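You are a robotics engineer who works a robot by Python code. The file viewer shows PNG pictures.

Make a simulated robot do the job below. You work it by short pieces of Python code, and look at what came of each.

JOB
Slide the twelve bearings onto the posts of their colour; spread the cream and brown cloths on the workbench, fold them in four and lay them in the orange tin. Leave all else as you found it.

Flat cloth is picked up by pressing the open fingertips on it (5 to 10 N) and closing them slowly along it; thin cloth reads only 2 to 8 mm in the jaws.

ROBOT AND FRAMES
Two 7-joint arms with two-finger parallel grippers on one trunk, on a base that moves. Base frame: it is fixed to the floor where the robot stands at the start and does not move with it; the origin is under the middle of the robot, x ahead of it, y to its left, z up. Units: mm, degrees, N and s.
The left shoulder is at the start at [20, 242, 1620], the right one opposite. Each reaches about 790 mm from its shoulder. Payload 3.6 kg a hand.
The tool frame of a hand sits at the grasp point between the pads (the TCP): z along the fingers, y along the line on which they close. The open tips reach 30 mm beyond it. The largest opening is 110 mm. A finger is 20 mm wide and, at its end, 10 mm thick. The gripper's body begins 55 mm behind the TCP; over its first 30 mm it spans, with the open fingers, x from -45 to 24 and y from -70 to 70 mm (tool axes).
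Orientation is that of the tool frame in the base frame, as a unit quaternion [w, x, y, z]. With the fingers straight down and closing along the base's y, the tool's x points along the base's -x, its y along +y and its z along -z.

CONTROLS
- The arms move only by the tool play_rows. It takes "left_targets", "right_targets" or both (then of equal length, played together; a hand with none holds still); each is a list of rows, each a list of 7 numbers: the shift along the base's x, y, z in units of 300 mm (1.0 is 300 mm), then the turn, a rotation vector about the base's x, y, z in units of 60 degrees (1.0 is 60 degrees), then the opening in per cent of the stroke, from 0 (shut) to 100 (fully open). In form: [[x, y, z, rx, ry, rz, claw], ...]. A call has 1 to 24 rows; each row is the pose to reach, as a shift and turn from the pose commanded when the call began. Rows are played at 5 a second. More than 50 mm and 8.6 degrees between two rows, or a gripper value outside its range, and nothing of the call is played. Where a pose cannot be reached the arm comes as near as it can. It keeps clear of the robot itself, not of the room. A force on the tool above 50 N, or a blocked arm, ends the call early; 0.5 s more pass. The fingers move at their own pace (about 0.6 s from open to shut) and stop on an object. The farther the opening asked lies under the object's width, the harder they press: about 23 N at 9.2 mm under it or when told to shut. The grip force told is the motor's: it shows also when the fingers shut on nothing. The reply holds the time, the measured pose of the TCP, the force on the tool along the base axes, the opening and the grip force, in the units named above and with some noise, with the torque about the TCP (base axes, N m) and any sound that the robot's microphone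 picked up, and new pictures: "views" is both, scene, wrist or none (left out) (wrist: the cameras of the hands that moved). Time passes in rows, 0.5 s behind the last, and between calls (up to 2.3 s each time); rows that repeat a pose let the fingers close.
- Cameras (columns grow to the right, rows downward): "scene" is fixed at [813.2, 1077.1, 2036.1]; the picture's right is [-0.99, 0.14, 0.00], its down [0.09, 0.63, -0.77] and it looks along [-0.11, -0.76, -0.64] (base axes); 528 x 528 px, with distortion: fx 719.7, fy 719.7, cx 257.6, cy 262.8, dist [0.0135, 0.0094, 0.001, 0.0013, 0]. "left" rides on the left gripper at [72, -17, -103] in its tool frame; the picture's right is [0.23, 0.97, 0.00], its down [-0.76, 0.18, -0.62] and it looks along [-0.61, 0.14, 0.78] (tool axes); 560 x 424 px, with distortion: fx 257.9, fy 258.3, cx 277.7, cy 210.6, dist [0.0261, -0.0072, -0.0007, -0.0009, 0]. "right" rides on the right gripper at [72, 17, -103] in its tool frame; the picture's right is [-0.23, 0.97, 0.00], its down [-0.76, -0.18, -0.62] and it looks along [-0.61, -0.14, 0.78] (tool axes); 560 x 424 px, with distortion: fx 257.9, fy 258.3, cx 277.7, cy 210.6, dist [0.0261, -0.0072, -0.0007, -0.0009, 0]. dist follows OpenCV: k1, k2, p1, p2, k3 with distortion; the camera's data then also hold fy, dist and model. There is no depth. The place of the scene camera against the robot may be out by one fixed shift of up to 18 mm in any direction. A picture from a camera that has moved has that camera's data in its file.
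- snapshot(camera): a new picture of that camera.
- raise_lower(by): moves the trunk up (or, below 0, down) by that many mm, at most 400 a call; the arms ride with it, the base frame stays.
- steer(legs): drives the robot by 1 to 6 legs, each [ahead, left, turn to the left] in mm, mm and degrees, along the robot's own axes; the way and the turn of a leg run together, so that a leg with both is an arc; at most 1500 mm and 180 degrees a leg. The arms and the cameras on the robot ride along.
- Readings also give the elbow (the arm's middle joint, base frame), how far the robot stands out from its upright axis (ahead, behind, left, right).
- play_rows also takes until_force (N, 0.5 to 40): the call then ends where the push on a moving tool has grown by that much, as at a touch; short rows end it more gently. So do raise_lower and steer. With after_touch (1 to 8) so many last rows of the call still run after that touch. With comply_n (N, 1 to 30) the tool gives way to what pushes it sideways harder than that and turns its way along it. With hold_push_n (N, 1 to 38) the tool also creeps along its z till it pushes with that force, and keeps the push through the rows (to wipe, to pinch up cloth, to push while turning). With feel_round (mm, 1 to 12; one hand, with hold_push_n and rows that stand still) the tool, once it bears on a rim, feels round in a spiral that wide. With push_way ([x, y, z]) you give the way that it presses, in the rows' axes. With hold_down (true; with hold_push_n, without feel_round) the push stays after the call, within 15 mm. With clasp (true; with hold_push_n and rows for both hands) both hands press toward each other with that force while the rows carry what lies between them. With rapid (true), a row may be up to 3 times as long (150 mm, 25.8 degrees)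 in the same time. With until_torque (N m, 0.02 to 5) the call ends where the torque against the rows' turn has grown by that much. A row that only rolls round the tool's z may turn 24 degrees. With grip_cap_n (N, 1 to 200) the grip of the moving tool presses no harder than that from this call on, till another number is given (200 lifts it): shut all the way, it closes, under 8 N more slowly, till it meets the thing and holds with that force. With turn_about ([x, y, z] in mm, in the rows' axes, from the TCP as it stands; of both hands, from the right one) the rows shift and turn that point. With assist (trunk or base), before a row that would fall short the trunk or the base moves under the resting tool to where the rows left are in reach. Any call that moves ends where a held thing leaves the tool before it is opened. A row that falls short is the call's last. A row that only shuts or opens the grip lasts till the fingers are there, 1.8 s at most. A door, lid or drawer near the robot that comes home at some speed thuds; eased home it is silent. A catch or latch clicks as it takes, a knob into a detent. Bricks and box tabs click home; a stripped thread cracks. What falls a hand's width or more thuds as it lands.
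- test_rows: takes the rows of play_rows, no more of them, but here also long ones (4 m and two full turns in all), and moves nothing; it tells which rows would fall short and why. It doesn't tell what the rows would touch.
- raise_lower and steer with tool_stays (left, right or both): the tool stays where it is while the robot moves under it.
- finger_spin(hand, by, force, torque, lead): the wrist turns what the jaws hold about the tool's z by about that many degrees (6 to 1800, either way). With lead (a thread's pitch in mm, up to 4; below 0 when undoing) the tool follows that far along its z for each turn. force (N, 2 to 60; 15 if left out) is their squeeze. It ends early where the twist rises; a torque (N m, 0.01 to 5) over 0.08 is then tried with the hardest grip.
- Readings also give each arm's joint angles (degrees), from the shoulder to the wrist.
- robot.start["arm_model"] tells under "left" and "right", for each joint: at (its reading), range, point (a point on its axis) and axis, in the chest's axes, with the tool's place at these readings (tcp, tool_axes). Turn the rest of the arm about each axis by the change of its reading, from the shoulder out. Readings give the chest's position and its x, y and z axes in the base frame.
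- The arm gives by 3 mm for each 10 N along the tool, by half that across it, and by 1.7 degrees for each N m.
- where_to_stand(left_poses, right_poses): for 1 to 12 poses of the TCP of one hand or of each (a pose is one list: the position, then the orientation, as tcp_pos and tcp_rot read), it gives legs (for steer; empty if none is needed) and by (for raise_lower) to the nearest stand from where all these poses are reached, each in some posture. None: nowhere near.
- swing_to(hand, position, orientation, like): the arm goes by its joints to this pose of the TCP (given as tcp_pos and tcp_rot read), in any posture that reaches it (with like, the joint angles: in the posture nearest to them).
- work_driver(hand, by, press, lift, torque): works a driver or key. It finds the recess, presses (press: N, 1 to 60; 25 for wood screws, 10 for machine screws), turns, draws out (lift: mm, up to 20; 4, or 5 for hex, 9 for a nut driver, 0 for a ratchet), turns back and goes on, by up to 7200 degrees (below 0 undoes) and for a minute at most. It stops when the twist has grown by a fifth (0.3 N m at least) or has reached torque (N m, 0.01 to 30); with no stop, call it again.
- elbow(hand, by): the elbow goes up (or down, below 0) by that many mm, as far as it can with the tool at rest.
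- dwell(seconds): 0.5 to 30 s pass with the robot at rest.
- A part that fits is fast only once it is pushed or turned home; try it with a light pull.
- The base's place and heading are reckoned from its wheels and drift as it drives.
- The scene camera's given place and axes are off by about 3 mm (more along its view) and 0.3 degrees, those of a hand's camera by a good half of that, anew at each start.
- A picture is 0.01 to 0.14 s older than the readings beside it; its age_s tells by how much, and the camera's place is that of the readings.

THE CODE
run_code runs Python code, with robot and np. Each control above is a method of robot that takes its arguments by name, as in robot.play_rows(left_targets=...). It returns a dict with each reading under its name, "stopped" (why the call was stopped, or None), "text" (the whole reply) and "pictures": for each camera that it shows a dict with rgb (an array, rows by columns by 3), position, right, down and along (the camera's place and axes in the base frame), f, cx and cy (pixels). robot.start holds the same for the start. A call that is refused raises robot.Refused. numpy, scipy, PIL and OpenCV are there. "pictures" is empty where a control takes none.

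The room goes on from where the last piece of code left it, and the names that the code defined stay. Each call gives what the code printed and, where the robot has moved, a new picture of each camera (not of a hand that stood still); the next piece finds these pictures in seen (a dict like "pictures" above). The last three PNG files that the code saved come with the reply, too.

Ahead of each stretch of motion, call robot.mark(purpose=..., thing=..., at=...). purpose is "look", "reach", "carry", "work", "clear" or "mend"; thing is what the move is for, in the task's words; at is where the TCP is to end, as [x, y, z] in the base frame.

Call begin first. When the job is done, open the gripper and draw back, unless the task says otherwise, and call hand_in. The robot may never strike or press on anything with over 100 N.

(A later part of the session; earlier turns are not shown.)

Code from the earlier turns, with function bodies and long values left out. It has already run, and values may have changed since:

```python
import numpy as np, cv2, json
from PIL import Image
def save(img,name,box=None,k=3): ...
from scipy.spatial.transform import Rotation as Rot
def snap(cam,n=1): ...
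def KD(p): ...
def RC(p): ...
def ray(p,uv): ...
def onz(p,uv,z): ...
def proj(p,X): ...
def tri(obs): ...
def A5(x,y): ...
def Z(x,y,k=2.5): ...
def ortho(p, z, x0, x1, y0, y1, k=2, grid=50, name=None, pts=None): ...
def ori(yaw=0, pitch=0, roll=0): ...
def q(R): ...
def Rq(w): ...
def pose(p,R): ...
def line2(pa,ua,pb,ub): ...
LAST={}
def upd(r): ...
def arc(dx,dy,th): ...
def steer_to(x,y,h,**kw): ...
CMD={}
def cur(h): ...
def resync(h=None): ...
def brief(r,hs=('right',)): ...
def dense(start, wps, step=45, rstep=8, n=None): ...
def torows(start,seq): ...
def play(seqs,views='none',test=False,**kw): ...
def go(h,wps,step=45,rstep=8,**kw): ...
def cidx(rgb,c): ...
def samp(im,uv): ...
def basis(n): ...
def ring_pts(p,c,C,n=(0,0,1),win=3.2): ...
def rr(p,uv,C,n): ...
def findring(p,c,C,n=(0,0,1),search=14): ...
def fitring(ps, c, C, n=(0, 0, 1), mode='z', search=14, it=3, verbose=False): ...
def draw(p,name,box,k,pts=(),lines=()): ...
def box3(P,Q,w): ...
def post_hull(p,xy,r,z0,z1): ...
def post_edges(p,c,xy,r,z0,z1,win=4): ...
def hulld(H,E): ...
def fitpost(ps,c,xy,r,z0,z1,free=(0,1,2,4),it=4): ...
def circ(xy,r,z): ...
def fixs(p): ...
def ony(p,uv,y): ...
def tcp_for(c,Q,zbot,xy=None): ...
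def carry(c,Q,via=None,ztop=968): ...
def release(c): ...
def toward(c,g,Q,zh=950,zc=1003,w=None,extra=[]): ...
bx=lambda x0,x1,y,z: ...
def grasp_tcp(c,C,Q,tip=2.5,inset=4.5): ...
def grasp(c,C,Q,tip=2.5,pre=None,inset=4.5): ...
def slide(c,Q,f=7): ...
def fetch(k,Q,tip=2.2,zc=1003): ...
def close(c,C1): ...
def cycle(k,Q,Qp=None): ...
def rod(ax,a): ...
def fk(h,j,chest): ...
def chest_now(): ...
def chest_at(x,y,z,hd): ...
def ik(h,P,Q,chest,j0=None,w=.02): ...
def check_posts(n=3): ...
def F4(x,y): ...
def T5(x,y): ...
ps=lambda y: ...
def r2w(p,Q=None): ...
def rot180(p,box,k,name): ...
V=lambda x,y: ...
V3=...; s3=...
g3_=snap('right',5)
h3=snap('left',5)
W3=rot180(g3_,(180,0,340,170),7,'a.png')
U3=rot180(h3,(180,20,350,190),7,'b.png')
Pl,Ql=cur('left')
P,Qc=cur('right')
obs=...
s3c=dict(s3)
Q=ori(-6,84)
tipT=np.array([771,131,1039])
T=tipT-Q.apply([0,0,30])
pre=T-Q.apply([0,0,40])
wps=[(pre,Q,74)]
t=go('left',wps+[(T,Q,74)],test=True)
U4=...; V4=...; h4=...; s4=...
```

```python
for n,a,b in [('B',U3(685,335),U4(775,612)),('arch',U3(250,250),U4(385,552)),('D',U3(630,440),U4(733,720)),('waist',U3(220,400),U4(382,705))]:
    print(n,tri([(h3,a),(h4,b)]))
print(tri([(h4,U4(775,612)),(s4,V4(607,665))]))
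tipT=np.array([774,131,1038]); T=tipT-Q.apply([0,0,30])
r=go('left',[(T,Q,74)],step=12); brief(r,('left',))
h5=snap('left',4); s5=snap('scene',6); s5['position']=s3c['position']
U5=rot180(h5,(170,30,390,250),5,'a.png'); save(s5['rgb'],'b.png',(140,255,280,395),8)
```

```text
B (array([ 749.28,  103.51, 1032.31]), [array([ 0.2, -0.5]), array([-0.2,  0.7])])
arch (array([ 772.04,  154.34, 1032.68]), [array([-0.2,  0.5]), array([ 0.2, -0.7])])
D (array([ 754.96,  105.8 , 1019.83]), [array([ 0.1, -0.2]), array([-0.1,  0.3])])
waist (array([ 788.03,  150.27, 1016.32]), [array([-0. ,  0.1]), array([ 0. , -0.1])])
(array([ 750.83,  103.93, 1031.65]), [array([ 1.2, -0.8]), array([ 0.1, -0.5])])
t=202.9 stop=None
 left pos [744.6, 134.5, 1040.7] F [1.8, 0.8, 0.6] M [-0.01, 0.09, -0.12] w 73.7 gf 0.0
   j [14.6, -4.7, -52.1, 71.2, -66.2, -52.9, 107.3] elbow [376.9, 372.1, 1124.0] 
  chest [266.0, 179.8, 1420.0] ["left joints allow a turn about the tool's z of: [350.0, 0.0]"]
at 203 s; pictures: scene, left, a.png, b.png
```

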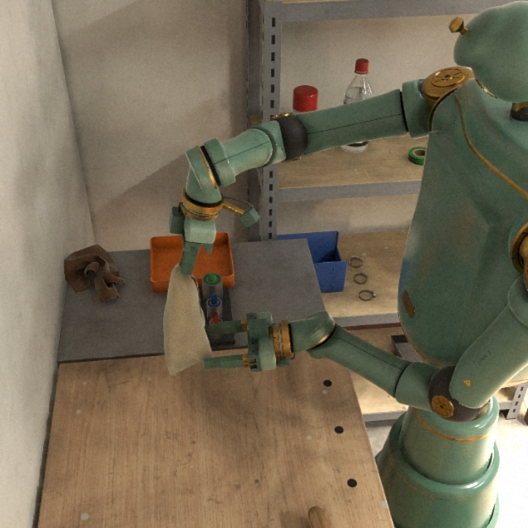

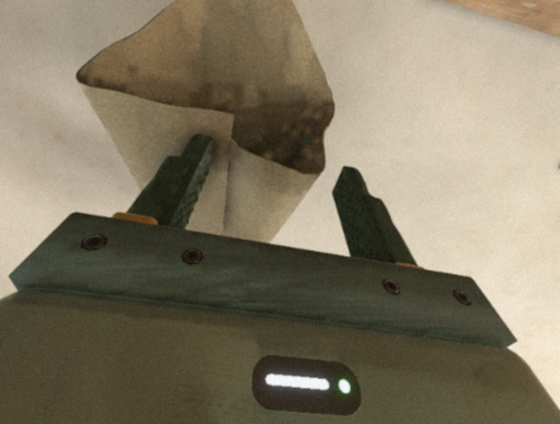

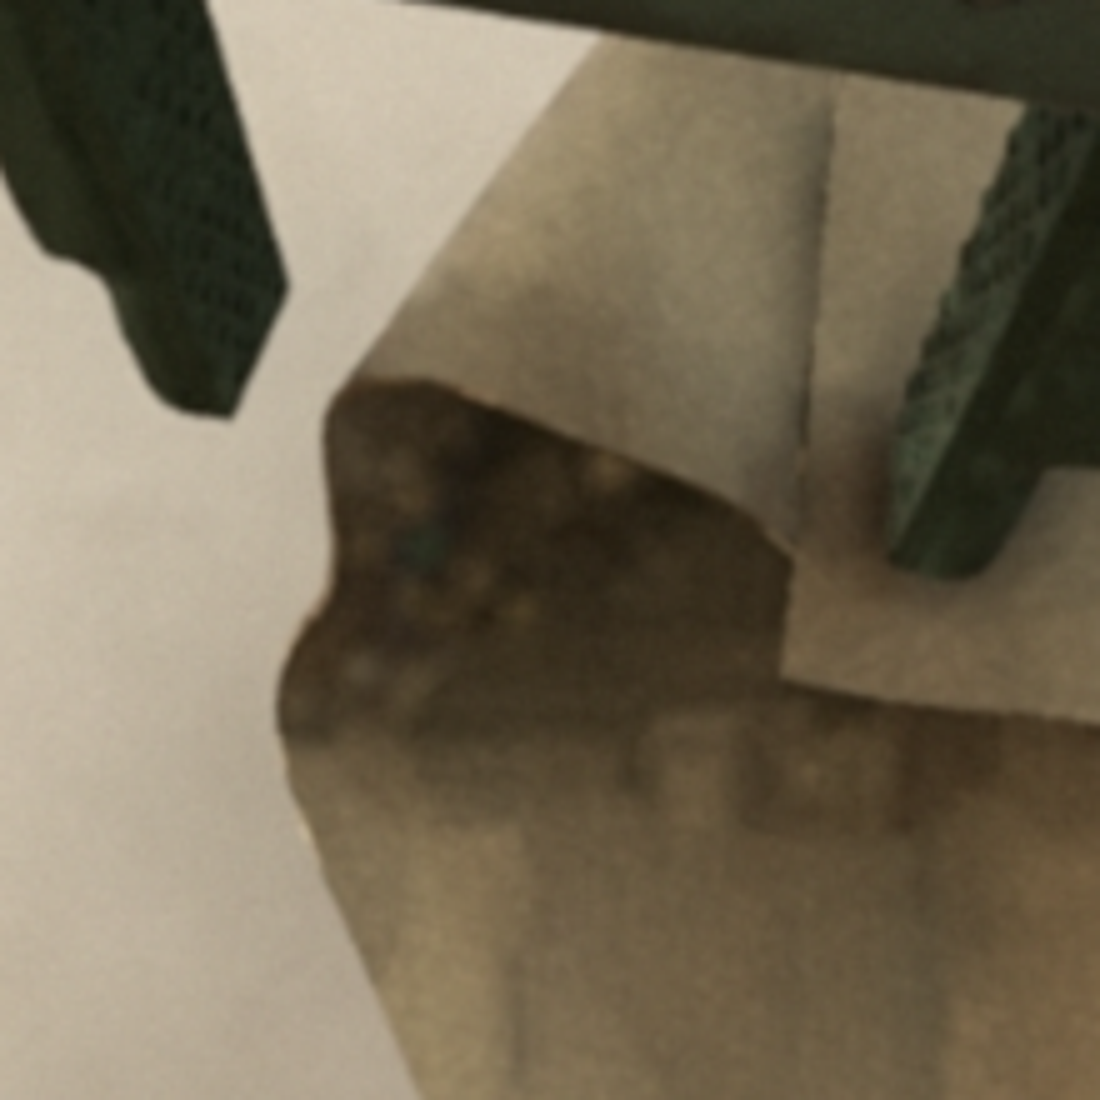

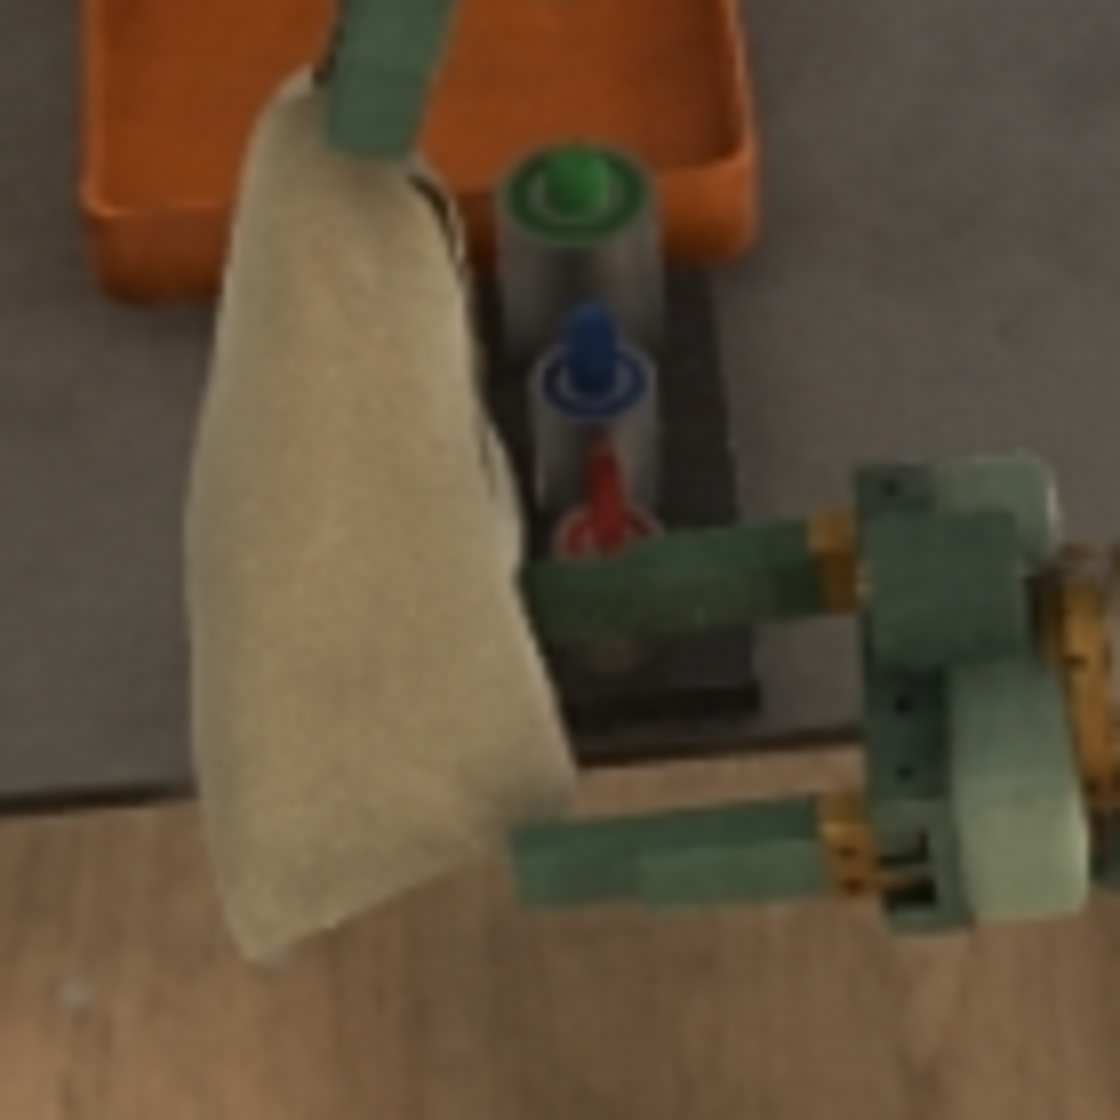

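```python
z=Q.apply([0,0,1])
Tb=T-z*26; Tn=np.array([778,142,1040])-z*30
r=go('left',[(Tb+[0,2,0],Q,70,14),(Tn-z*30,Q,50,14),(Tn-z*29,Q,50),(Tn,Q,50,10)]); brief(r,('left',))
h5=snap('left',4); s5=snap('scene',6); s5['position']=s3c['position']
U5=rot180(h5,(170,30,390,250),5,'a.png'); save(s5['rgb'],'b.png',(140,255,280,395),8)
```

```text
t=204.7 stop=None
 left pos [749.0, 145.7, 1043.6] F [2.2, 0.7, 0.8] M [0.0, 0.11, -0.12] w 49.9 gf 0.0
   j [14.2, -3.3, -50.9, 73.3, -65.3, -51.4, 105.5] elbow [376.0, 380.0, 1122.0] 
  chest [266.4, 179.6, 1420.0] ["left joints allow a turn about the tool's z of: [350.0, -20.0]"]
at 205 s; pictures: scene, left, a.png, b.png
```

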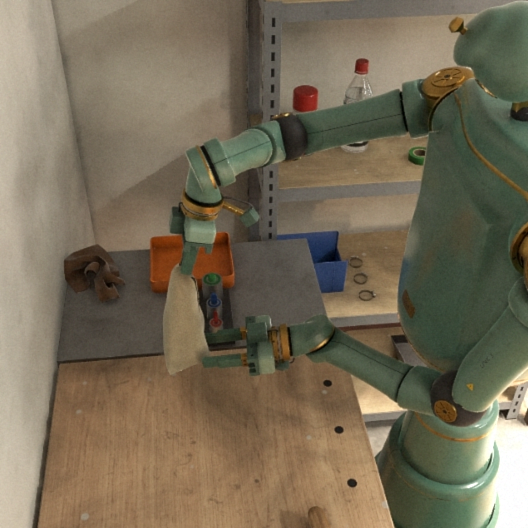

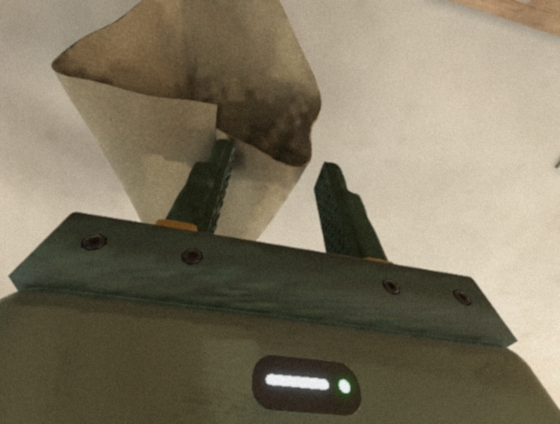

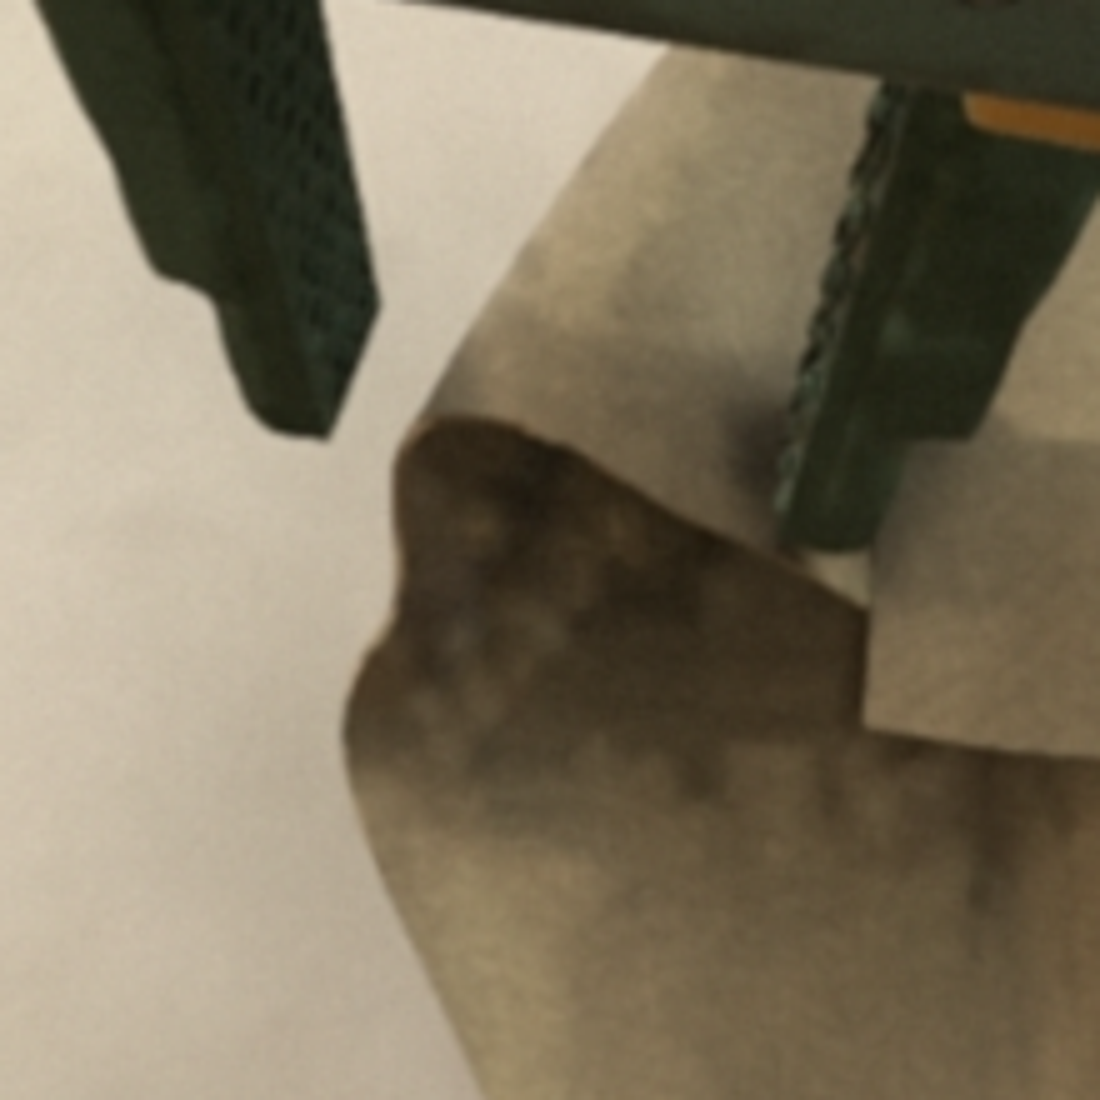

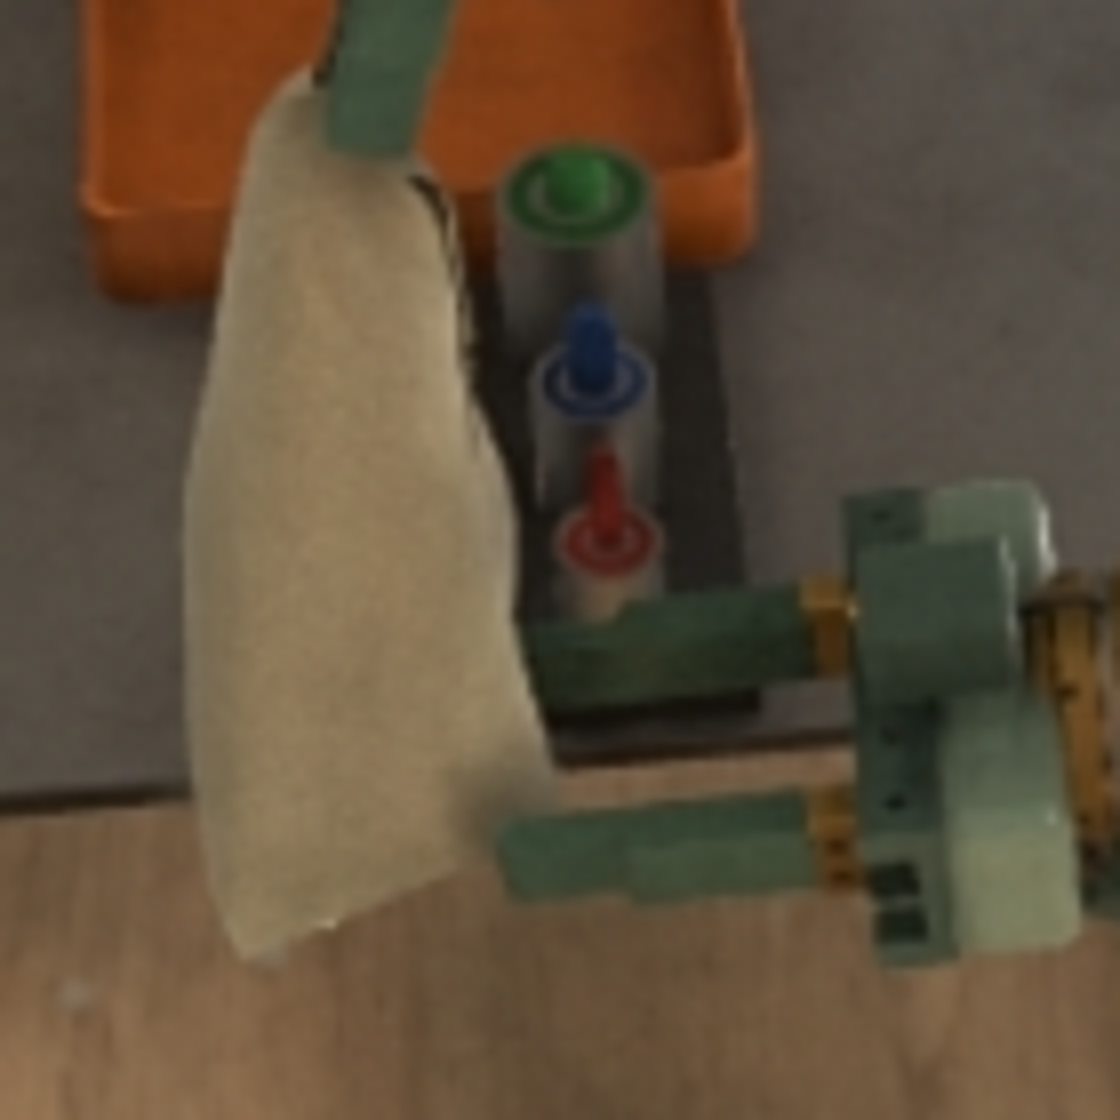

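```python
r=play({'left':[(Tn+z*4,Q,42),(Tn+z*8,Q,30),(Tn+z*10,Q,15),(Tn+z*10,Q,0),(Tn+z*10,Q,0)]}); brief(r,('left',))
h5=snap('left',4); s5=snap('scene',6); s5['position']=s3c['position']
U5=rot180(h5,(170,30,390,250),5,'a.png'); save(s5['rgb'],'b.png',(140,255,280,395),8)
```

```text
t=206.9 stop=None
 left pos [758.2, 144.2, 1042.3] F [1.8, 0.8, 0.5] M [-0.01, 0.06, -0.13] w 2.7 gf 23.1
   j [15.7, -4.1, -50.6, 70.9, -65.7, -50.7, 106.4] elbow [383.8, 376.0, 1125.1] 
  chest [266.2, 179.7, 1420.0] ["left joints allow a turn about the tool's z of: [340.0, -20.0]"]
at 207 s; pictures: scene, left, a.png, b.png
```

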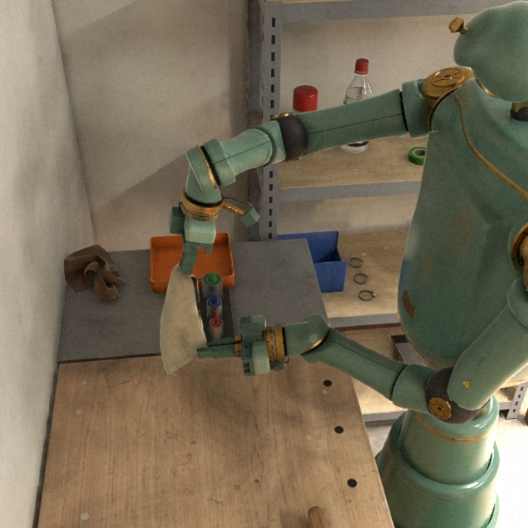

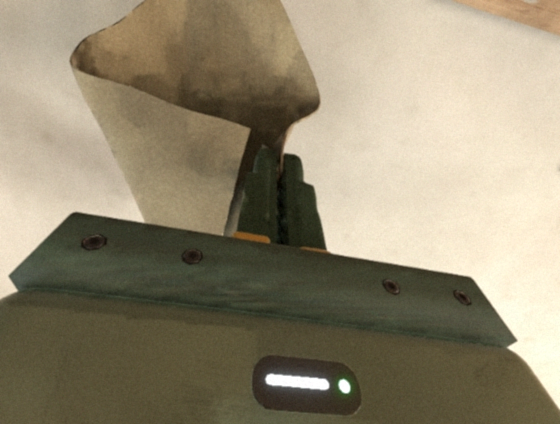

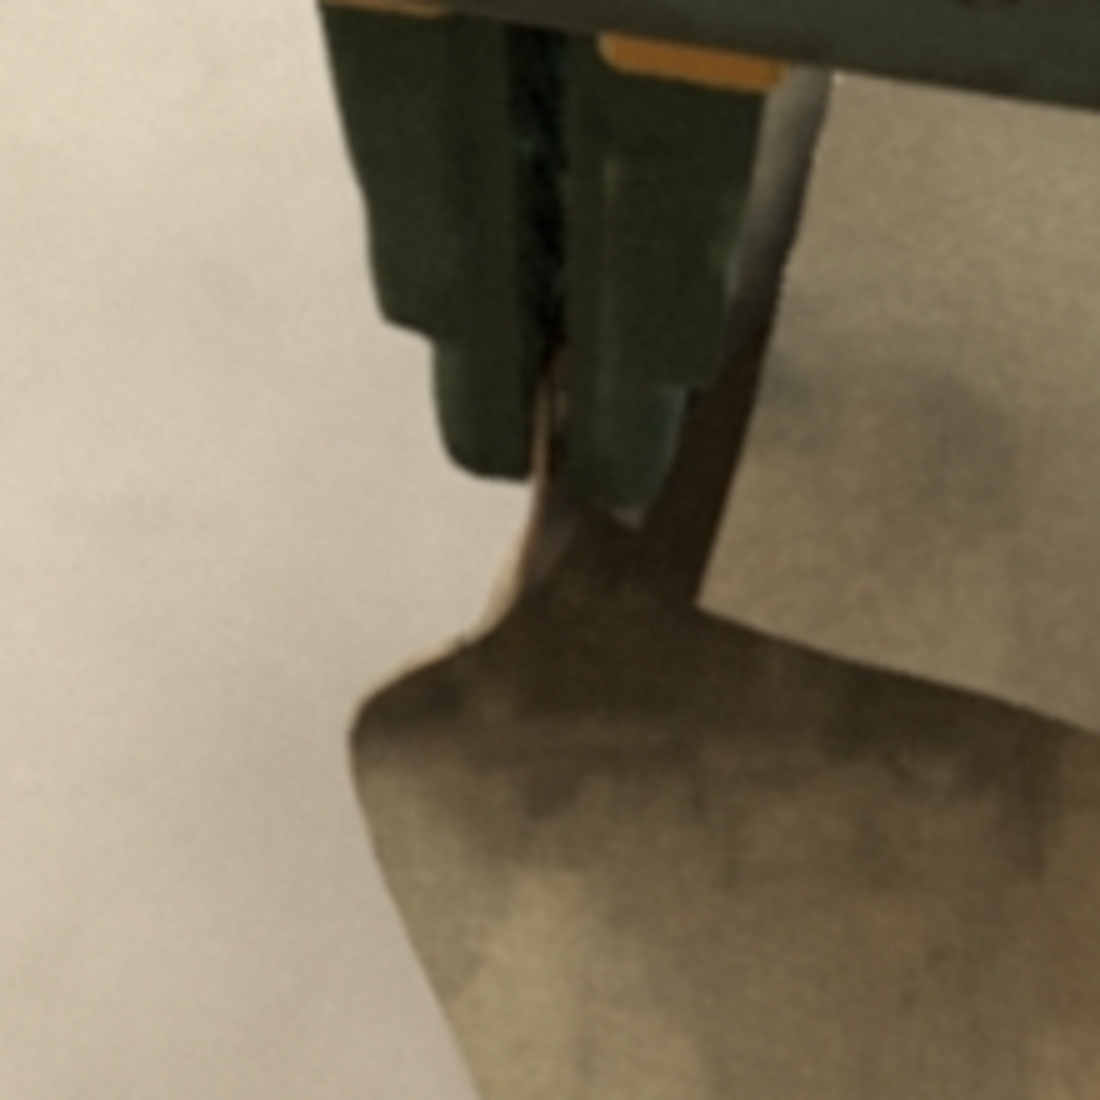

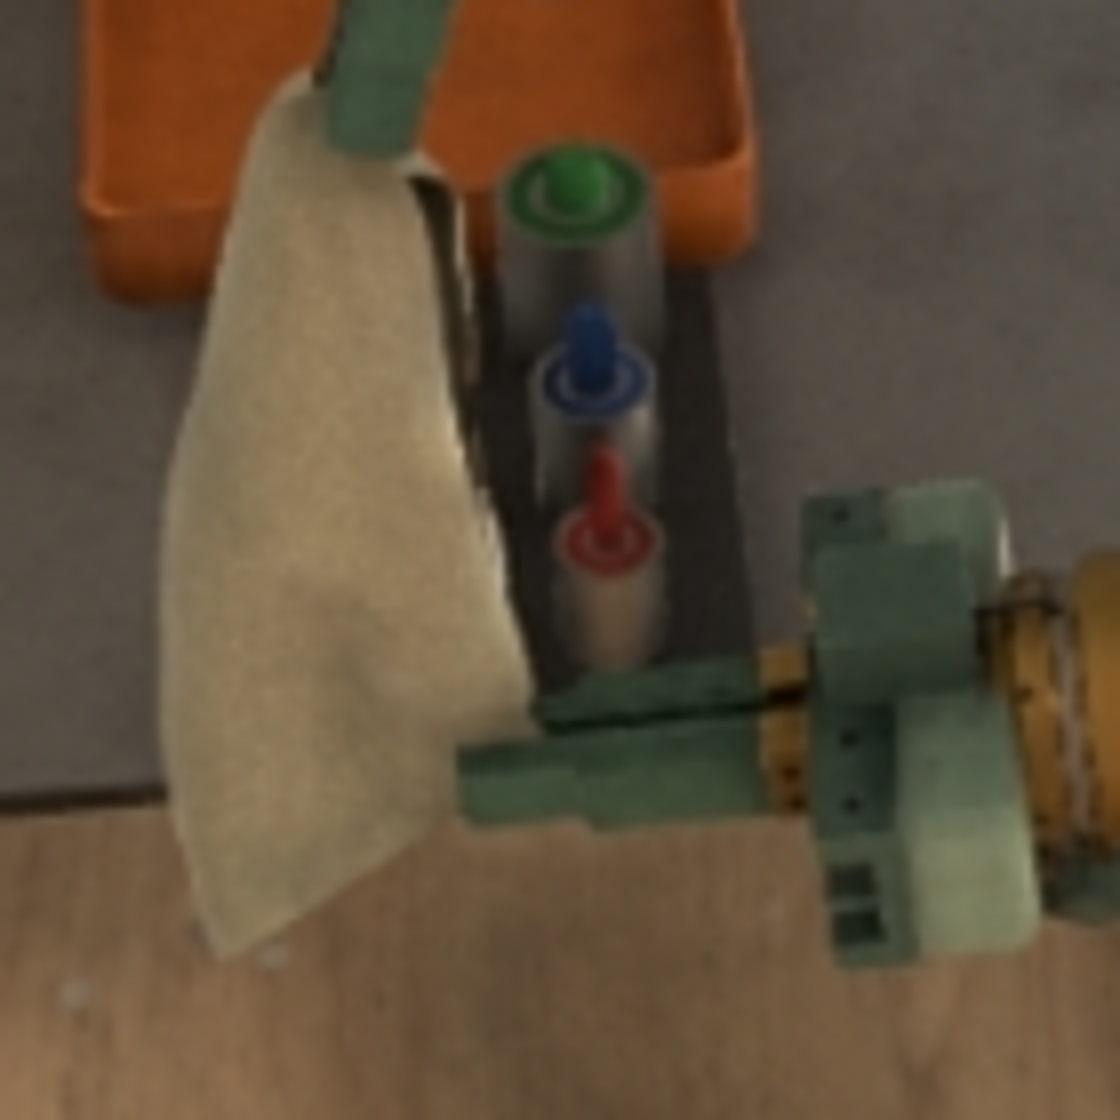

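```python
def lean(deg,Q): return Rot.from_euler('y',-deg,degrees=True)*Q
def tip(h): return CMD[h][0]+CMD[h][1].apply([0,0,30])
def tcp(tp,Q): return np.array(tp,float)-Q.apply([0,0,30])
def slerp(Qa,Qb,t): return Rot.from_rotvec((Qb*Qa.inv()).as_rotvec()*t)*Qa
tr0,tl0=tip('right'),tip('left'); print(tr0,tl0,np.linalg.norm(tr0-tl0))
tr1=np.array([790,108,1145.]); Qr1=ori(0,18); Ql1=lean(15,ori(-90,0))
d0=tl0-tr0; a0=np.arctan2(d0[1],-d0[2]); a1=np.radians(77); n=18
sr=[];sl=[]
for i in range(1,n+1):
    t=i/n; a=a0+(a1-a0)*t; Ld=np.interp(t,[0,.25,.8,1],[177,166,164,168])
    tr=tr0+(tr1-tr0)*t; tl=tr+np.array([d0[0]*(1-t),Ld*np.sin(a),-Ld*np.cos(a)])
    Qr=slerp(CMD['right'][1],Qr1,t); Ql=slerp(CMD['left'][1],Ql1,t)
    sr.append((tcp(tr,Qr),Qr,0)); sl.append((tcp(tl,Ql),Ql,0))
t=play({'left':sl,'right':sr},test=True); print(tl)
j=LAST['left_joint angles']
for s in sl[1::2]:
    j,e,pts=ik('left',s[0],s[1],chest_now(),j); print(s[0].round(),round(e,1),j.round(),pts[3].round())
robot.mark(purpose='work',thing='cream cloth, spreading it',at=[float(a) for a in sl[-1][0]])
if 'every row' in t['text']:
    r=play({'left':sl,'right':sr}); brief(r,('left','right'))
    s5=snap('scene',4); save(s5['rgb'],'b.png',(110,240,310,460),5)
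```

```text
[ 797.26  100.   1210.89] [ 787.89  140.96 1038.95] 176.99612143333994
TEST 18 every row is in reach
[ 790.    271.69 1107.21]
[ 759.  167. 1049.] 0.0 [ 18.   5. -54.  82. -43. -49.  83.] [ 395.  425. 1125.]
[ 761.  187. 1058.] 0.0 [ 23.  13. -58.  91. -20. -53.  66.] [ 419.  468. 1139.]
[ 763.  205. 1066.] 0.0 [ 30.  20. -62.  97.   1. -59.  53.] [ 446.  503. 1162.]
[ 766.  223. 1076.] 0.0 [ 37.  25. -65. 100.  19. -64.  42.] [ 472.  527. 1189.]
[ 769.  237. 1086.] 0.0 [ 44.  28. -67. 101.  37. -70.  32.] [ 495.  540. 1217.]
[ 772.  249. 1098.] 0.0 [ 51.  28. -69.  99.  52. -78.  23.] [ 515.  544. 1242.]
[ 776.  258. 1111.] 0.0 [ 57.  27. -70.  96.  66. -86.  15.] [ 534.  538. 1265.]
[ 779.  266. 1123.] 0.0 [ 62.  25. -72.  92.  78. -96.   9.] [ 551.  526. 1286.]
[ 782.  272. 1136.] 0.0 [  67.   22.  -74.   86.   88. -106.    4.] [ 567.  508. 1306.]
t=211.2 stop=None
 left pos [783.0, 271.7, 1136.5] F [-0.3, 0.2, 0.4] M [-0.05, -0.04, 0.03] w 2.7 gf 22.8
   j [63.7, 20.5, -68.0, 85.5, 86.4, -110.3, 3.2] elbow [561.0, 503.0, 1290.9]
 right pos [780.8, 107.7, 1173.2] F [-0.4, 0.6, -0.5] M [-0.07, -0.08, -0.02] w 2.7 gf 10.7
   j [63.7, 15.9, -63.2, 87.5, 86.1, -118.8, 98.0] elbow [562.0, -125.0, 1289.9] 
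  chest [266.4, 179.6, 1419.8] ["left joints allow a turn about the tool's z of: [170.0, -170.0]", "right joints allow a turn about the tool's z of: [70.0, -270.0]"]
at 212 s; pictures: scene, right, left, b.png
```

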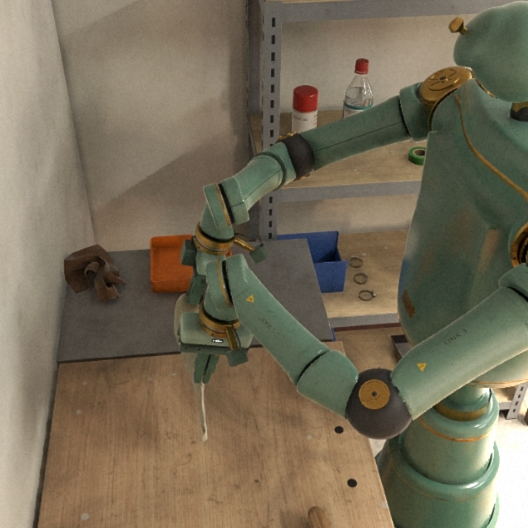

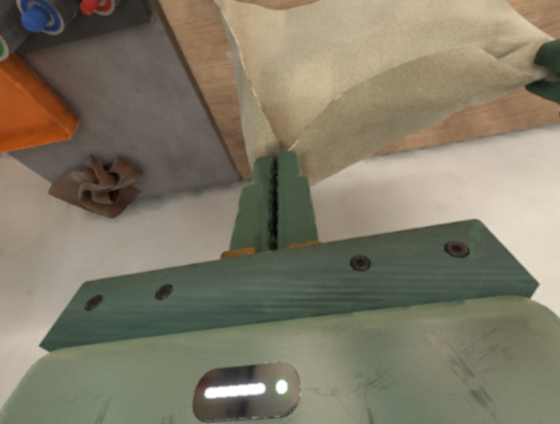

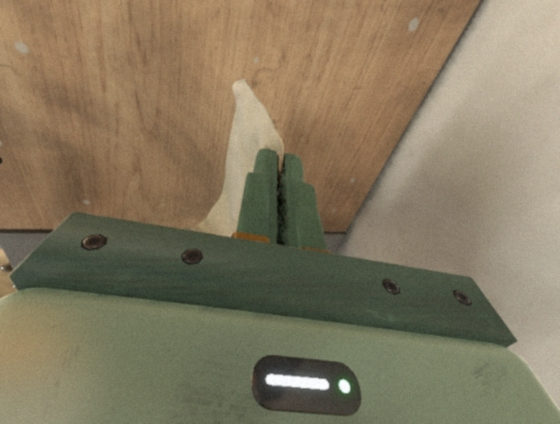

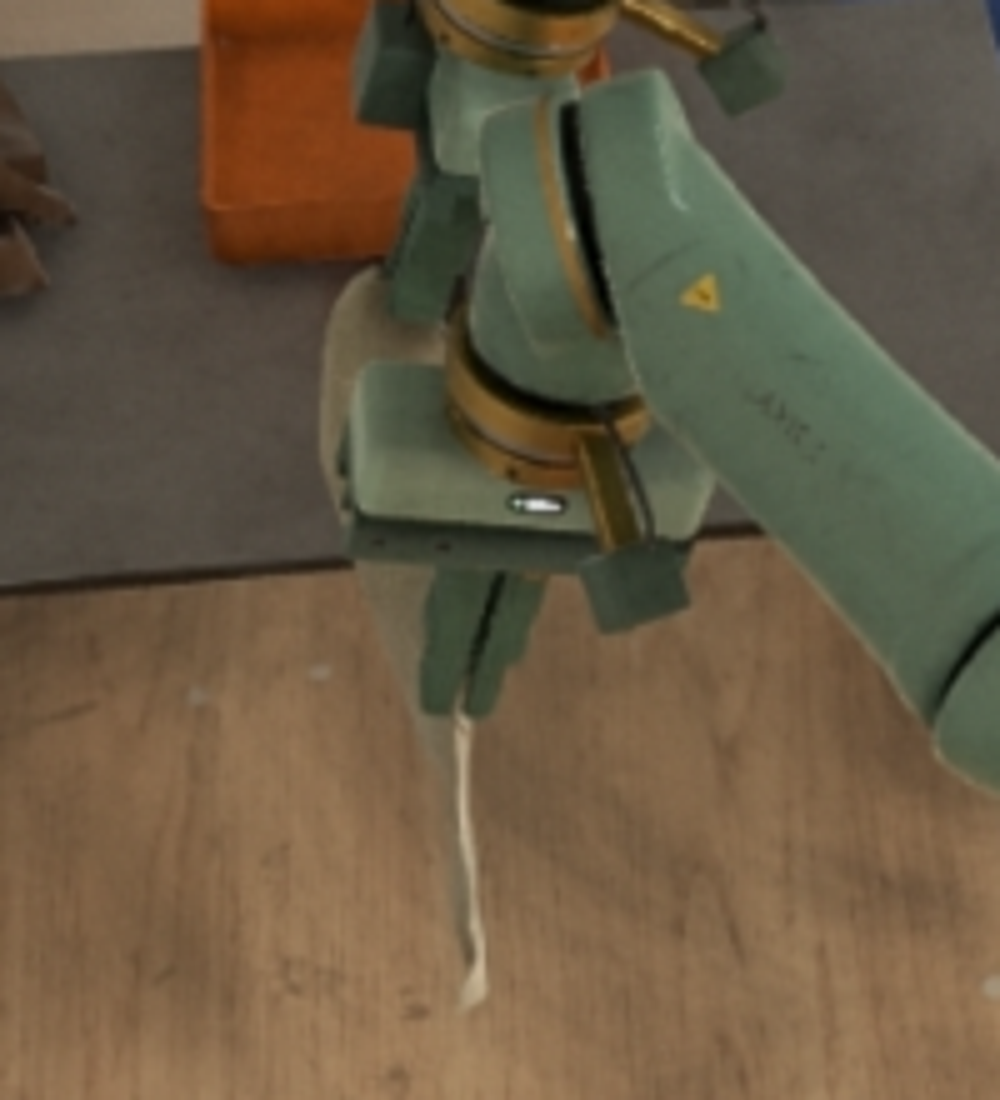

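```python
gr=snap('right',4); hl=snap('left',4); s6=snap('scene',6); s6['position']=s3c['position']
Wr=rot180(gr,(190,0,560,220),4,'a.png'); Ul=rot180(hl,(180,60,340,250),6,'b.png')
print('C',tri([(hl,(238,82)),(s6,(110+470/5,240+1005/5))]))
print(gr['position'],hl['position'])
```

```text
C (array([791.91, 270.82, 935.26]), [array([0., 0.]), array([0., 0.])])
[ 679.8  124.6 1248.6] [ 739.7  344.2 1231.6]
at 212 s; pictures: a.png, b.png
```

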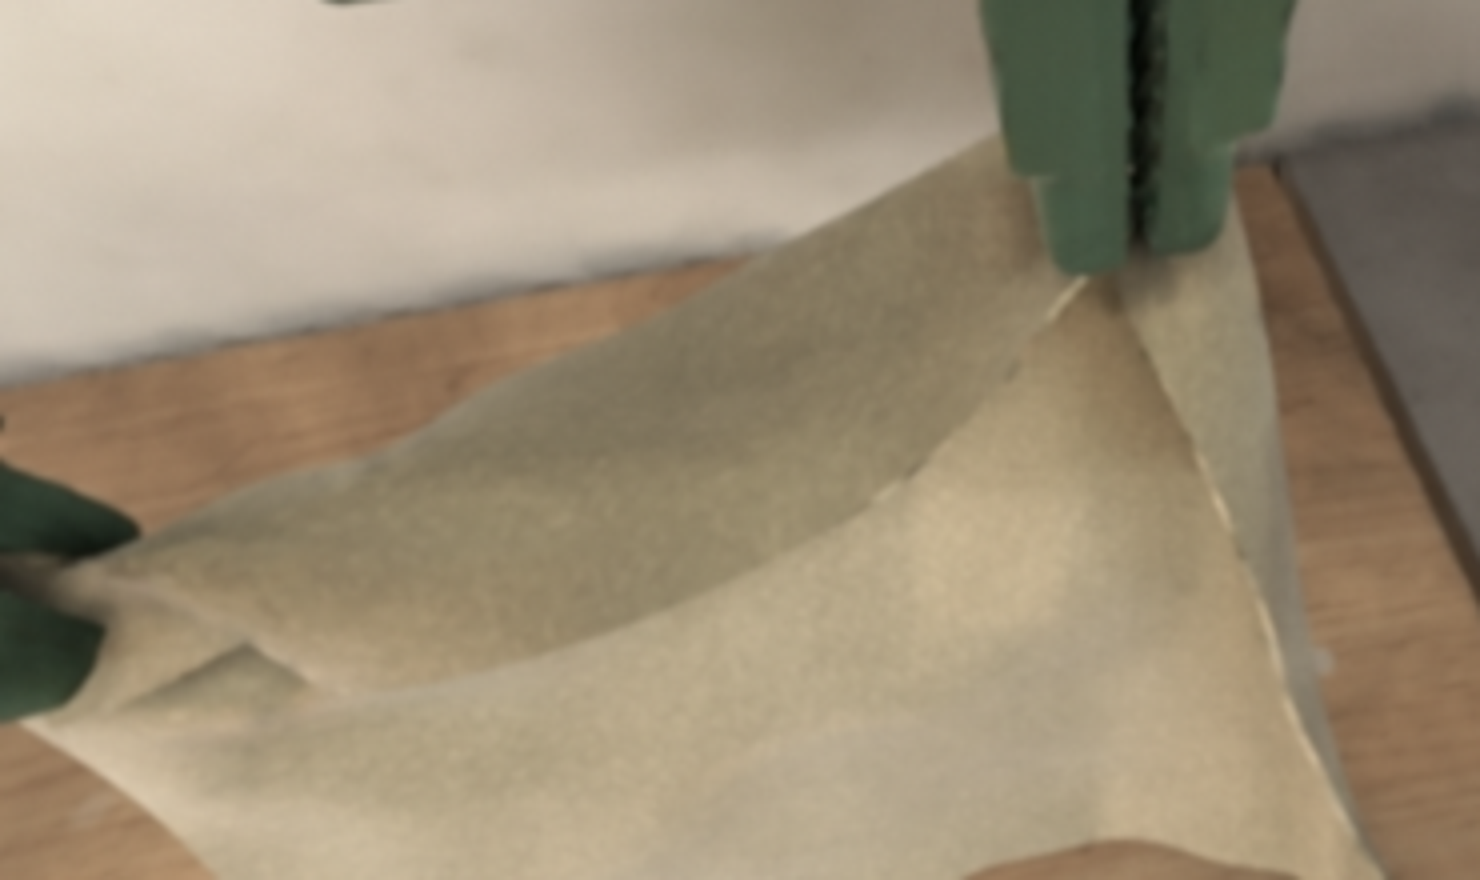

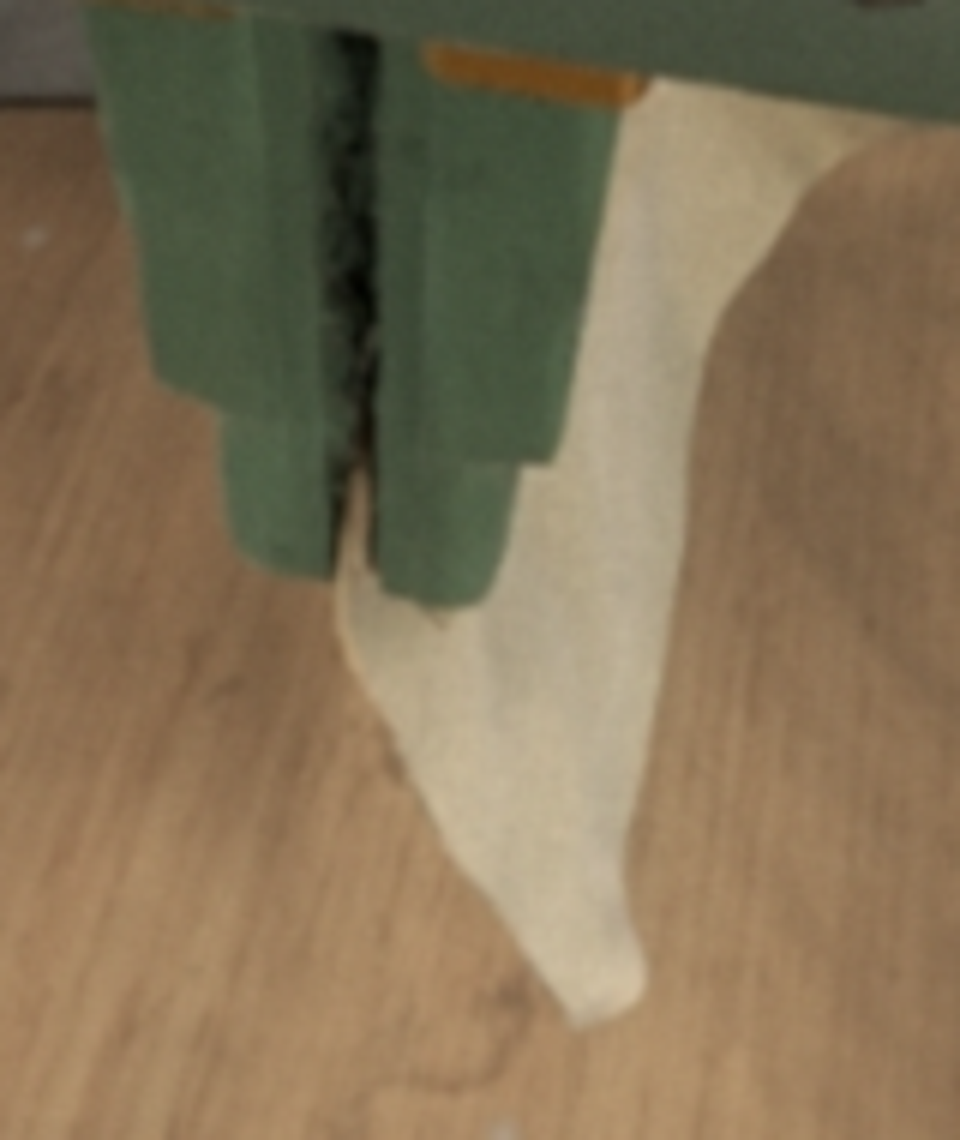

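```python
tr0,tl0=tip('right'),tip('left'); Qr0,Ql0=CMD['right'][1],CMD['left'][1]
BZ=882.
def laypath(n=22):
    sr=[];sl=[]
    for i in range(1,n+1):
        t=i/n
        zl=np.interp(t,[0,.9,1],[tl0[2],BZ+18,BZ+10]); zr=np.interp(t,[0,.9,1],[tr0[2],BZ+20,BZ+10])
        xl=np.interp(t,[0,.2,.95,1],[790,778,590,586]); xr=np.interp(t,[0,.2,.95,1],[790,778,548,543])
        dy=np.interp(t,[0,.15,.7,1],[0,0,24,26])
        Qr=slerp(Qr0,ori(22,5),min(1,t/.25)) if t<.6 else slerp(ori(22,5),ori(5,0),(t-.6)/.4)
        Ql=slerp(Ql0,lean(-6,ori(-90,0)),t)
        sr.append((tcp([xr,tr0[1]+dy,zr],Qr),Qr,0)); sl.append((tcp([xl,tl0[1]+dy+1,zl],Ql),Ql,0))
    return sr,sl
sr,sl=laypath()
t=play({'left':sl,'right':sr},test=True)
robot.mark(purpose='work',thing='cream cloth, laying it flat on the workbench',at=[float(a) for a in sr[-1][0]])
if 'every row' in t['text']:
    r=play({'left':sl[:13],'right':sr[:13]}); brief(r,('left','right'))
    s5=snap('scene',3); save(s5['rgb'],'b.png',(130,280,370,480),5)
```

```text
TEST 22 every row is in reach
t=214.8 stop=None
 left pos [678.5, 291.6, 1001.1] F [-0.1, 0.0, 0.7] M [-0.01, -0.04, 0.02] w 2.7 gf 22.9
   j [48.4, 25.9, -73.3, 90.9, 81.8, -102.8, 3.4] elbow [510.1, 531.1, 1228.0]
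 right pos [655.2, 126.2, 1015.0] F [-0.9, 1.1, -0.6] M [-0.12, -0.15, -0.07] w 2.7 gf 10.8
   j [44.4, 18.0, -69.8, 93.6, 78.2, -109.7, 78.7] elbow [499.2, -134.0, 1204.9] 
  chest [266.5, 179.8, 1420.1] ["left joints allow a turn about the tool's z of: [170.0, -170.0]", "right joints allow a turn about the tool's z of: [110.0, -250.0]"]
at 215 s; pictures: scene, right, left, b.png
```

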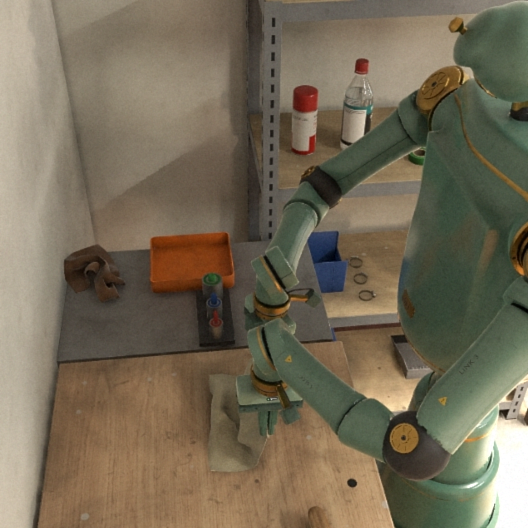

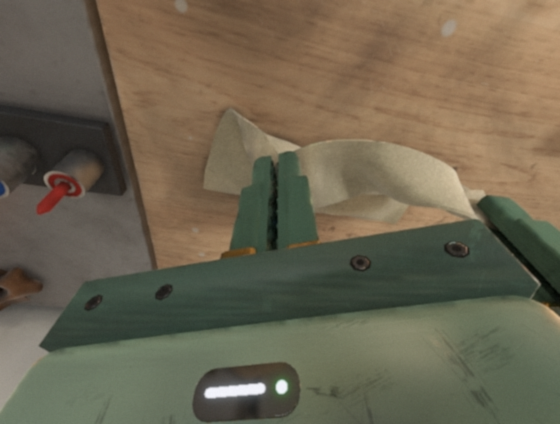

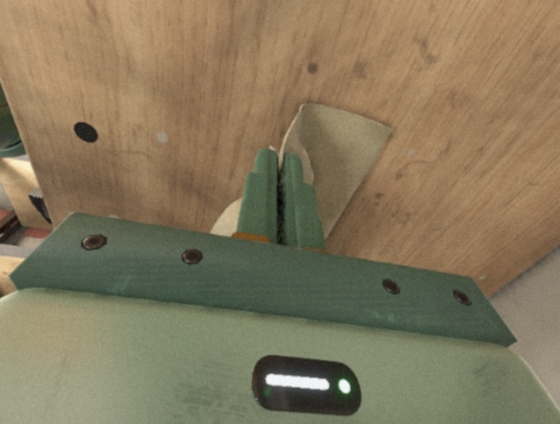

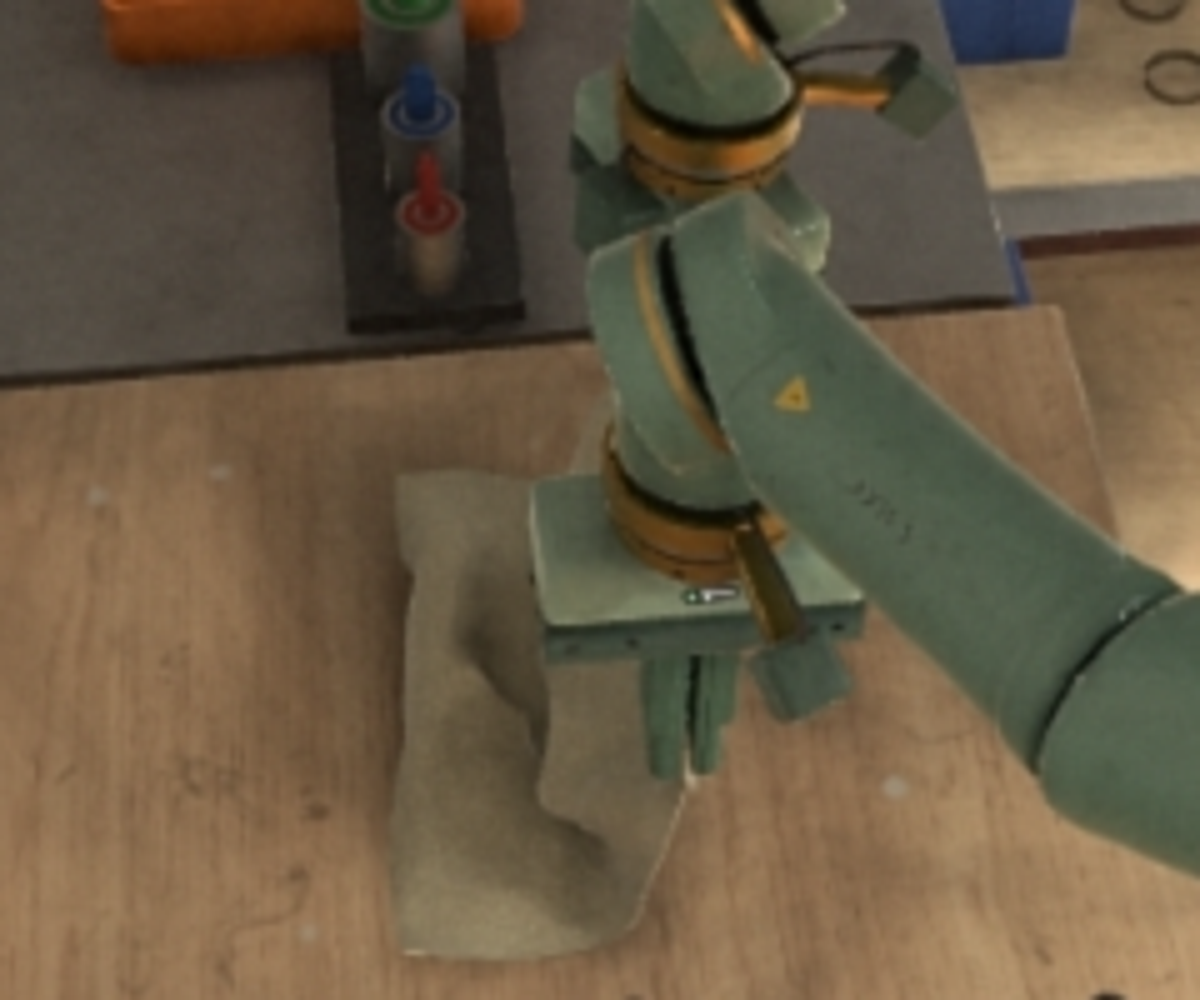

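```python
r=play({'left':sl[13:],'right':sr[13:]}); brief(r,('left','right'))
gr=snap('right',3); hl=snap('left',3); s6=snap('scene',5); s6['position']=s3c['position']
a=ortho(s6,BZ+2,470,820,0,380,2.2,50); b=ortho(gr,BZ+2,470,820,0,380,2.2,50)
Image.fromarray(np.hstack([a,b])).save('a.png')
rot180(gr,(120,60,560,280),3,'b.png'); rot180(hl,(120,60,560,280),3,'c.png')
```

```text
t=217.2 stop=None
 left pos [589.4, 298.7, 922.6] F [0.4, 0.0, 3.0] M [-0.04, -0.02, 0.02] w 2.7 gf 22.8
   j [38.2, 27.5, -77.2, 91.3, 78.0, -96.6, 2.5] elbow [468.9, 539.0, 1193.0]
 right pos [542.9, 134.2, 921.9] F [-0.2, 0.9, -0.3] M [-0.11, -0.05, -0.02] w 2.7 gf 10.8
   j [29.6, 17.7, -75.5, 95.2, 65.0, -104.6, 98.8] elbow [435.1, -131.0, 1155.0] 
  chest [266.0, 180.0, 1420.1] ["left joints allow a turn about the tool's z of: [170.0, -190.0]", "right joints allow a turn about the tool's z of: [100.0, -280.0]"]
at 217 s; pictures: scene, right, left, a.png, b.png, c.png
```

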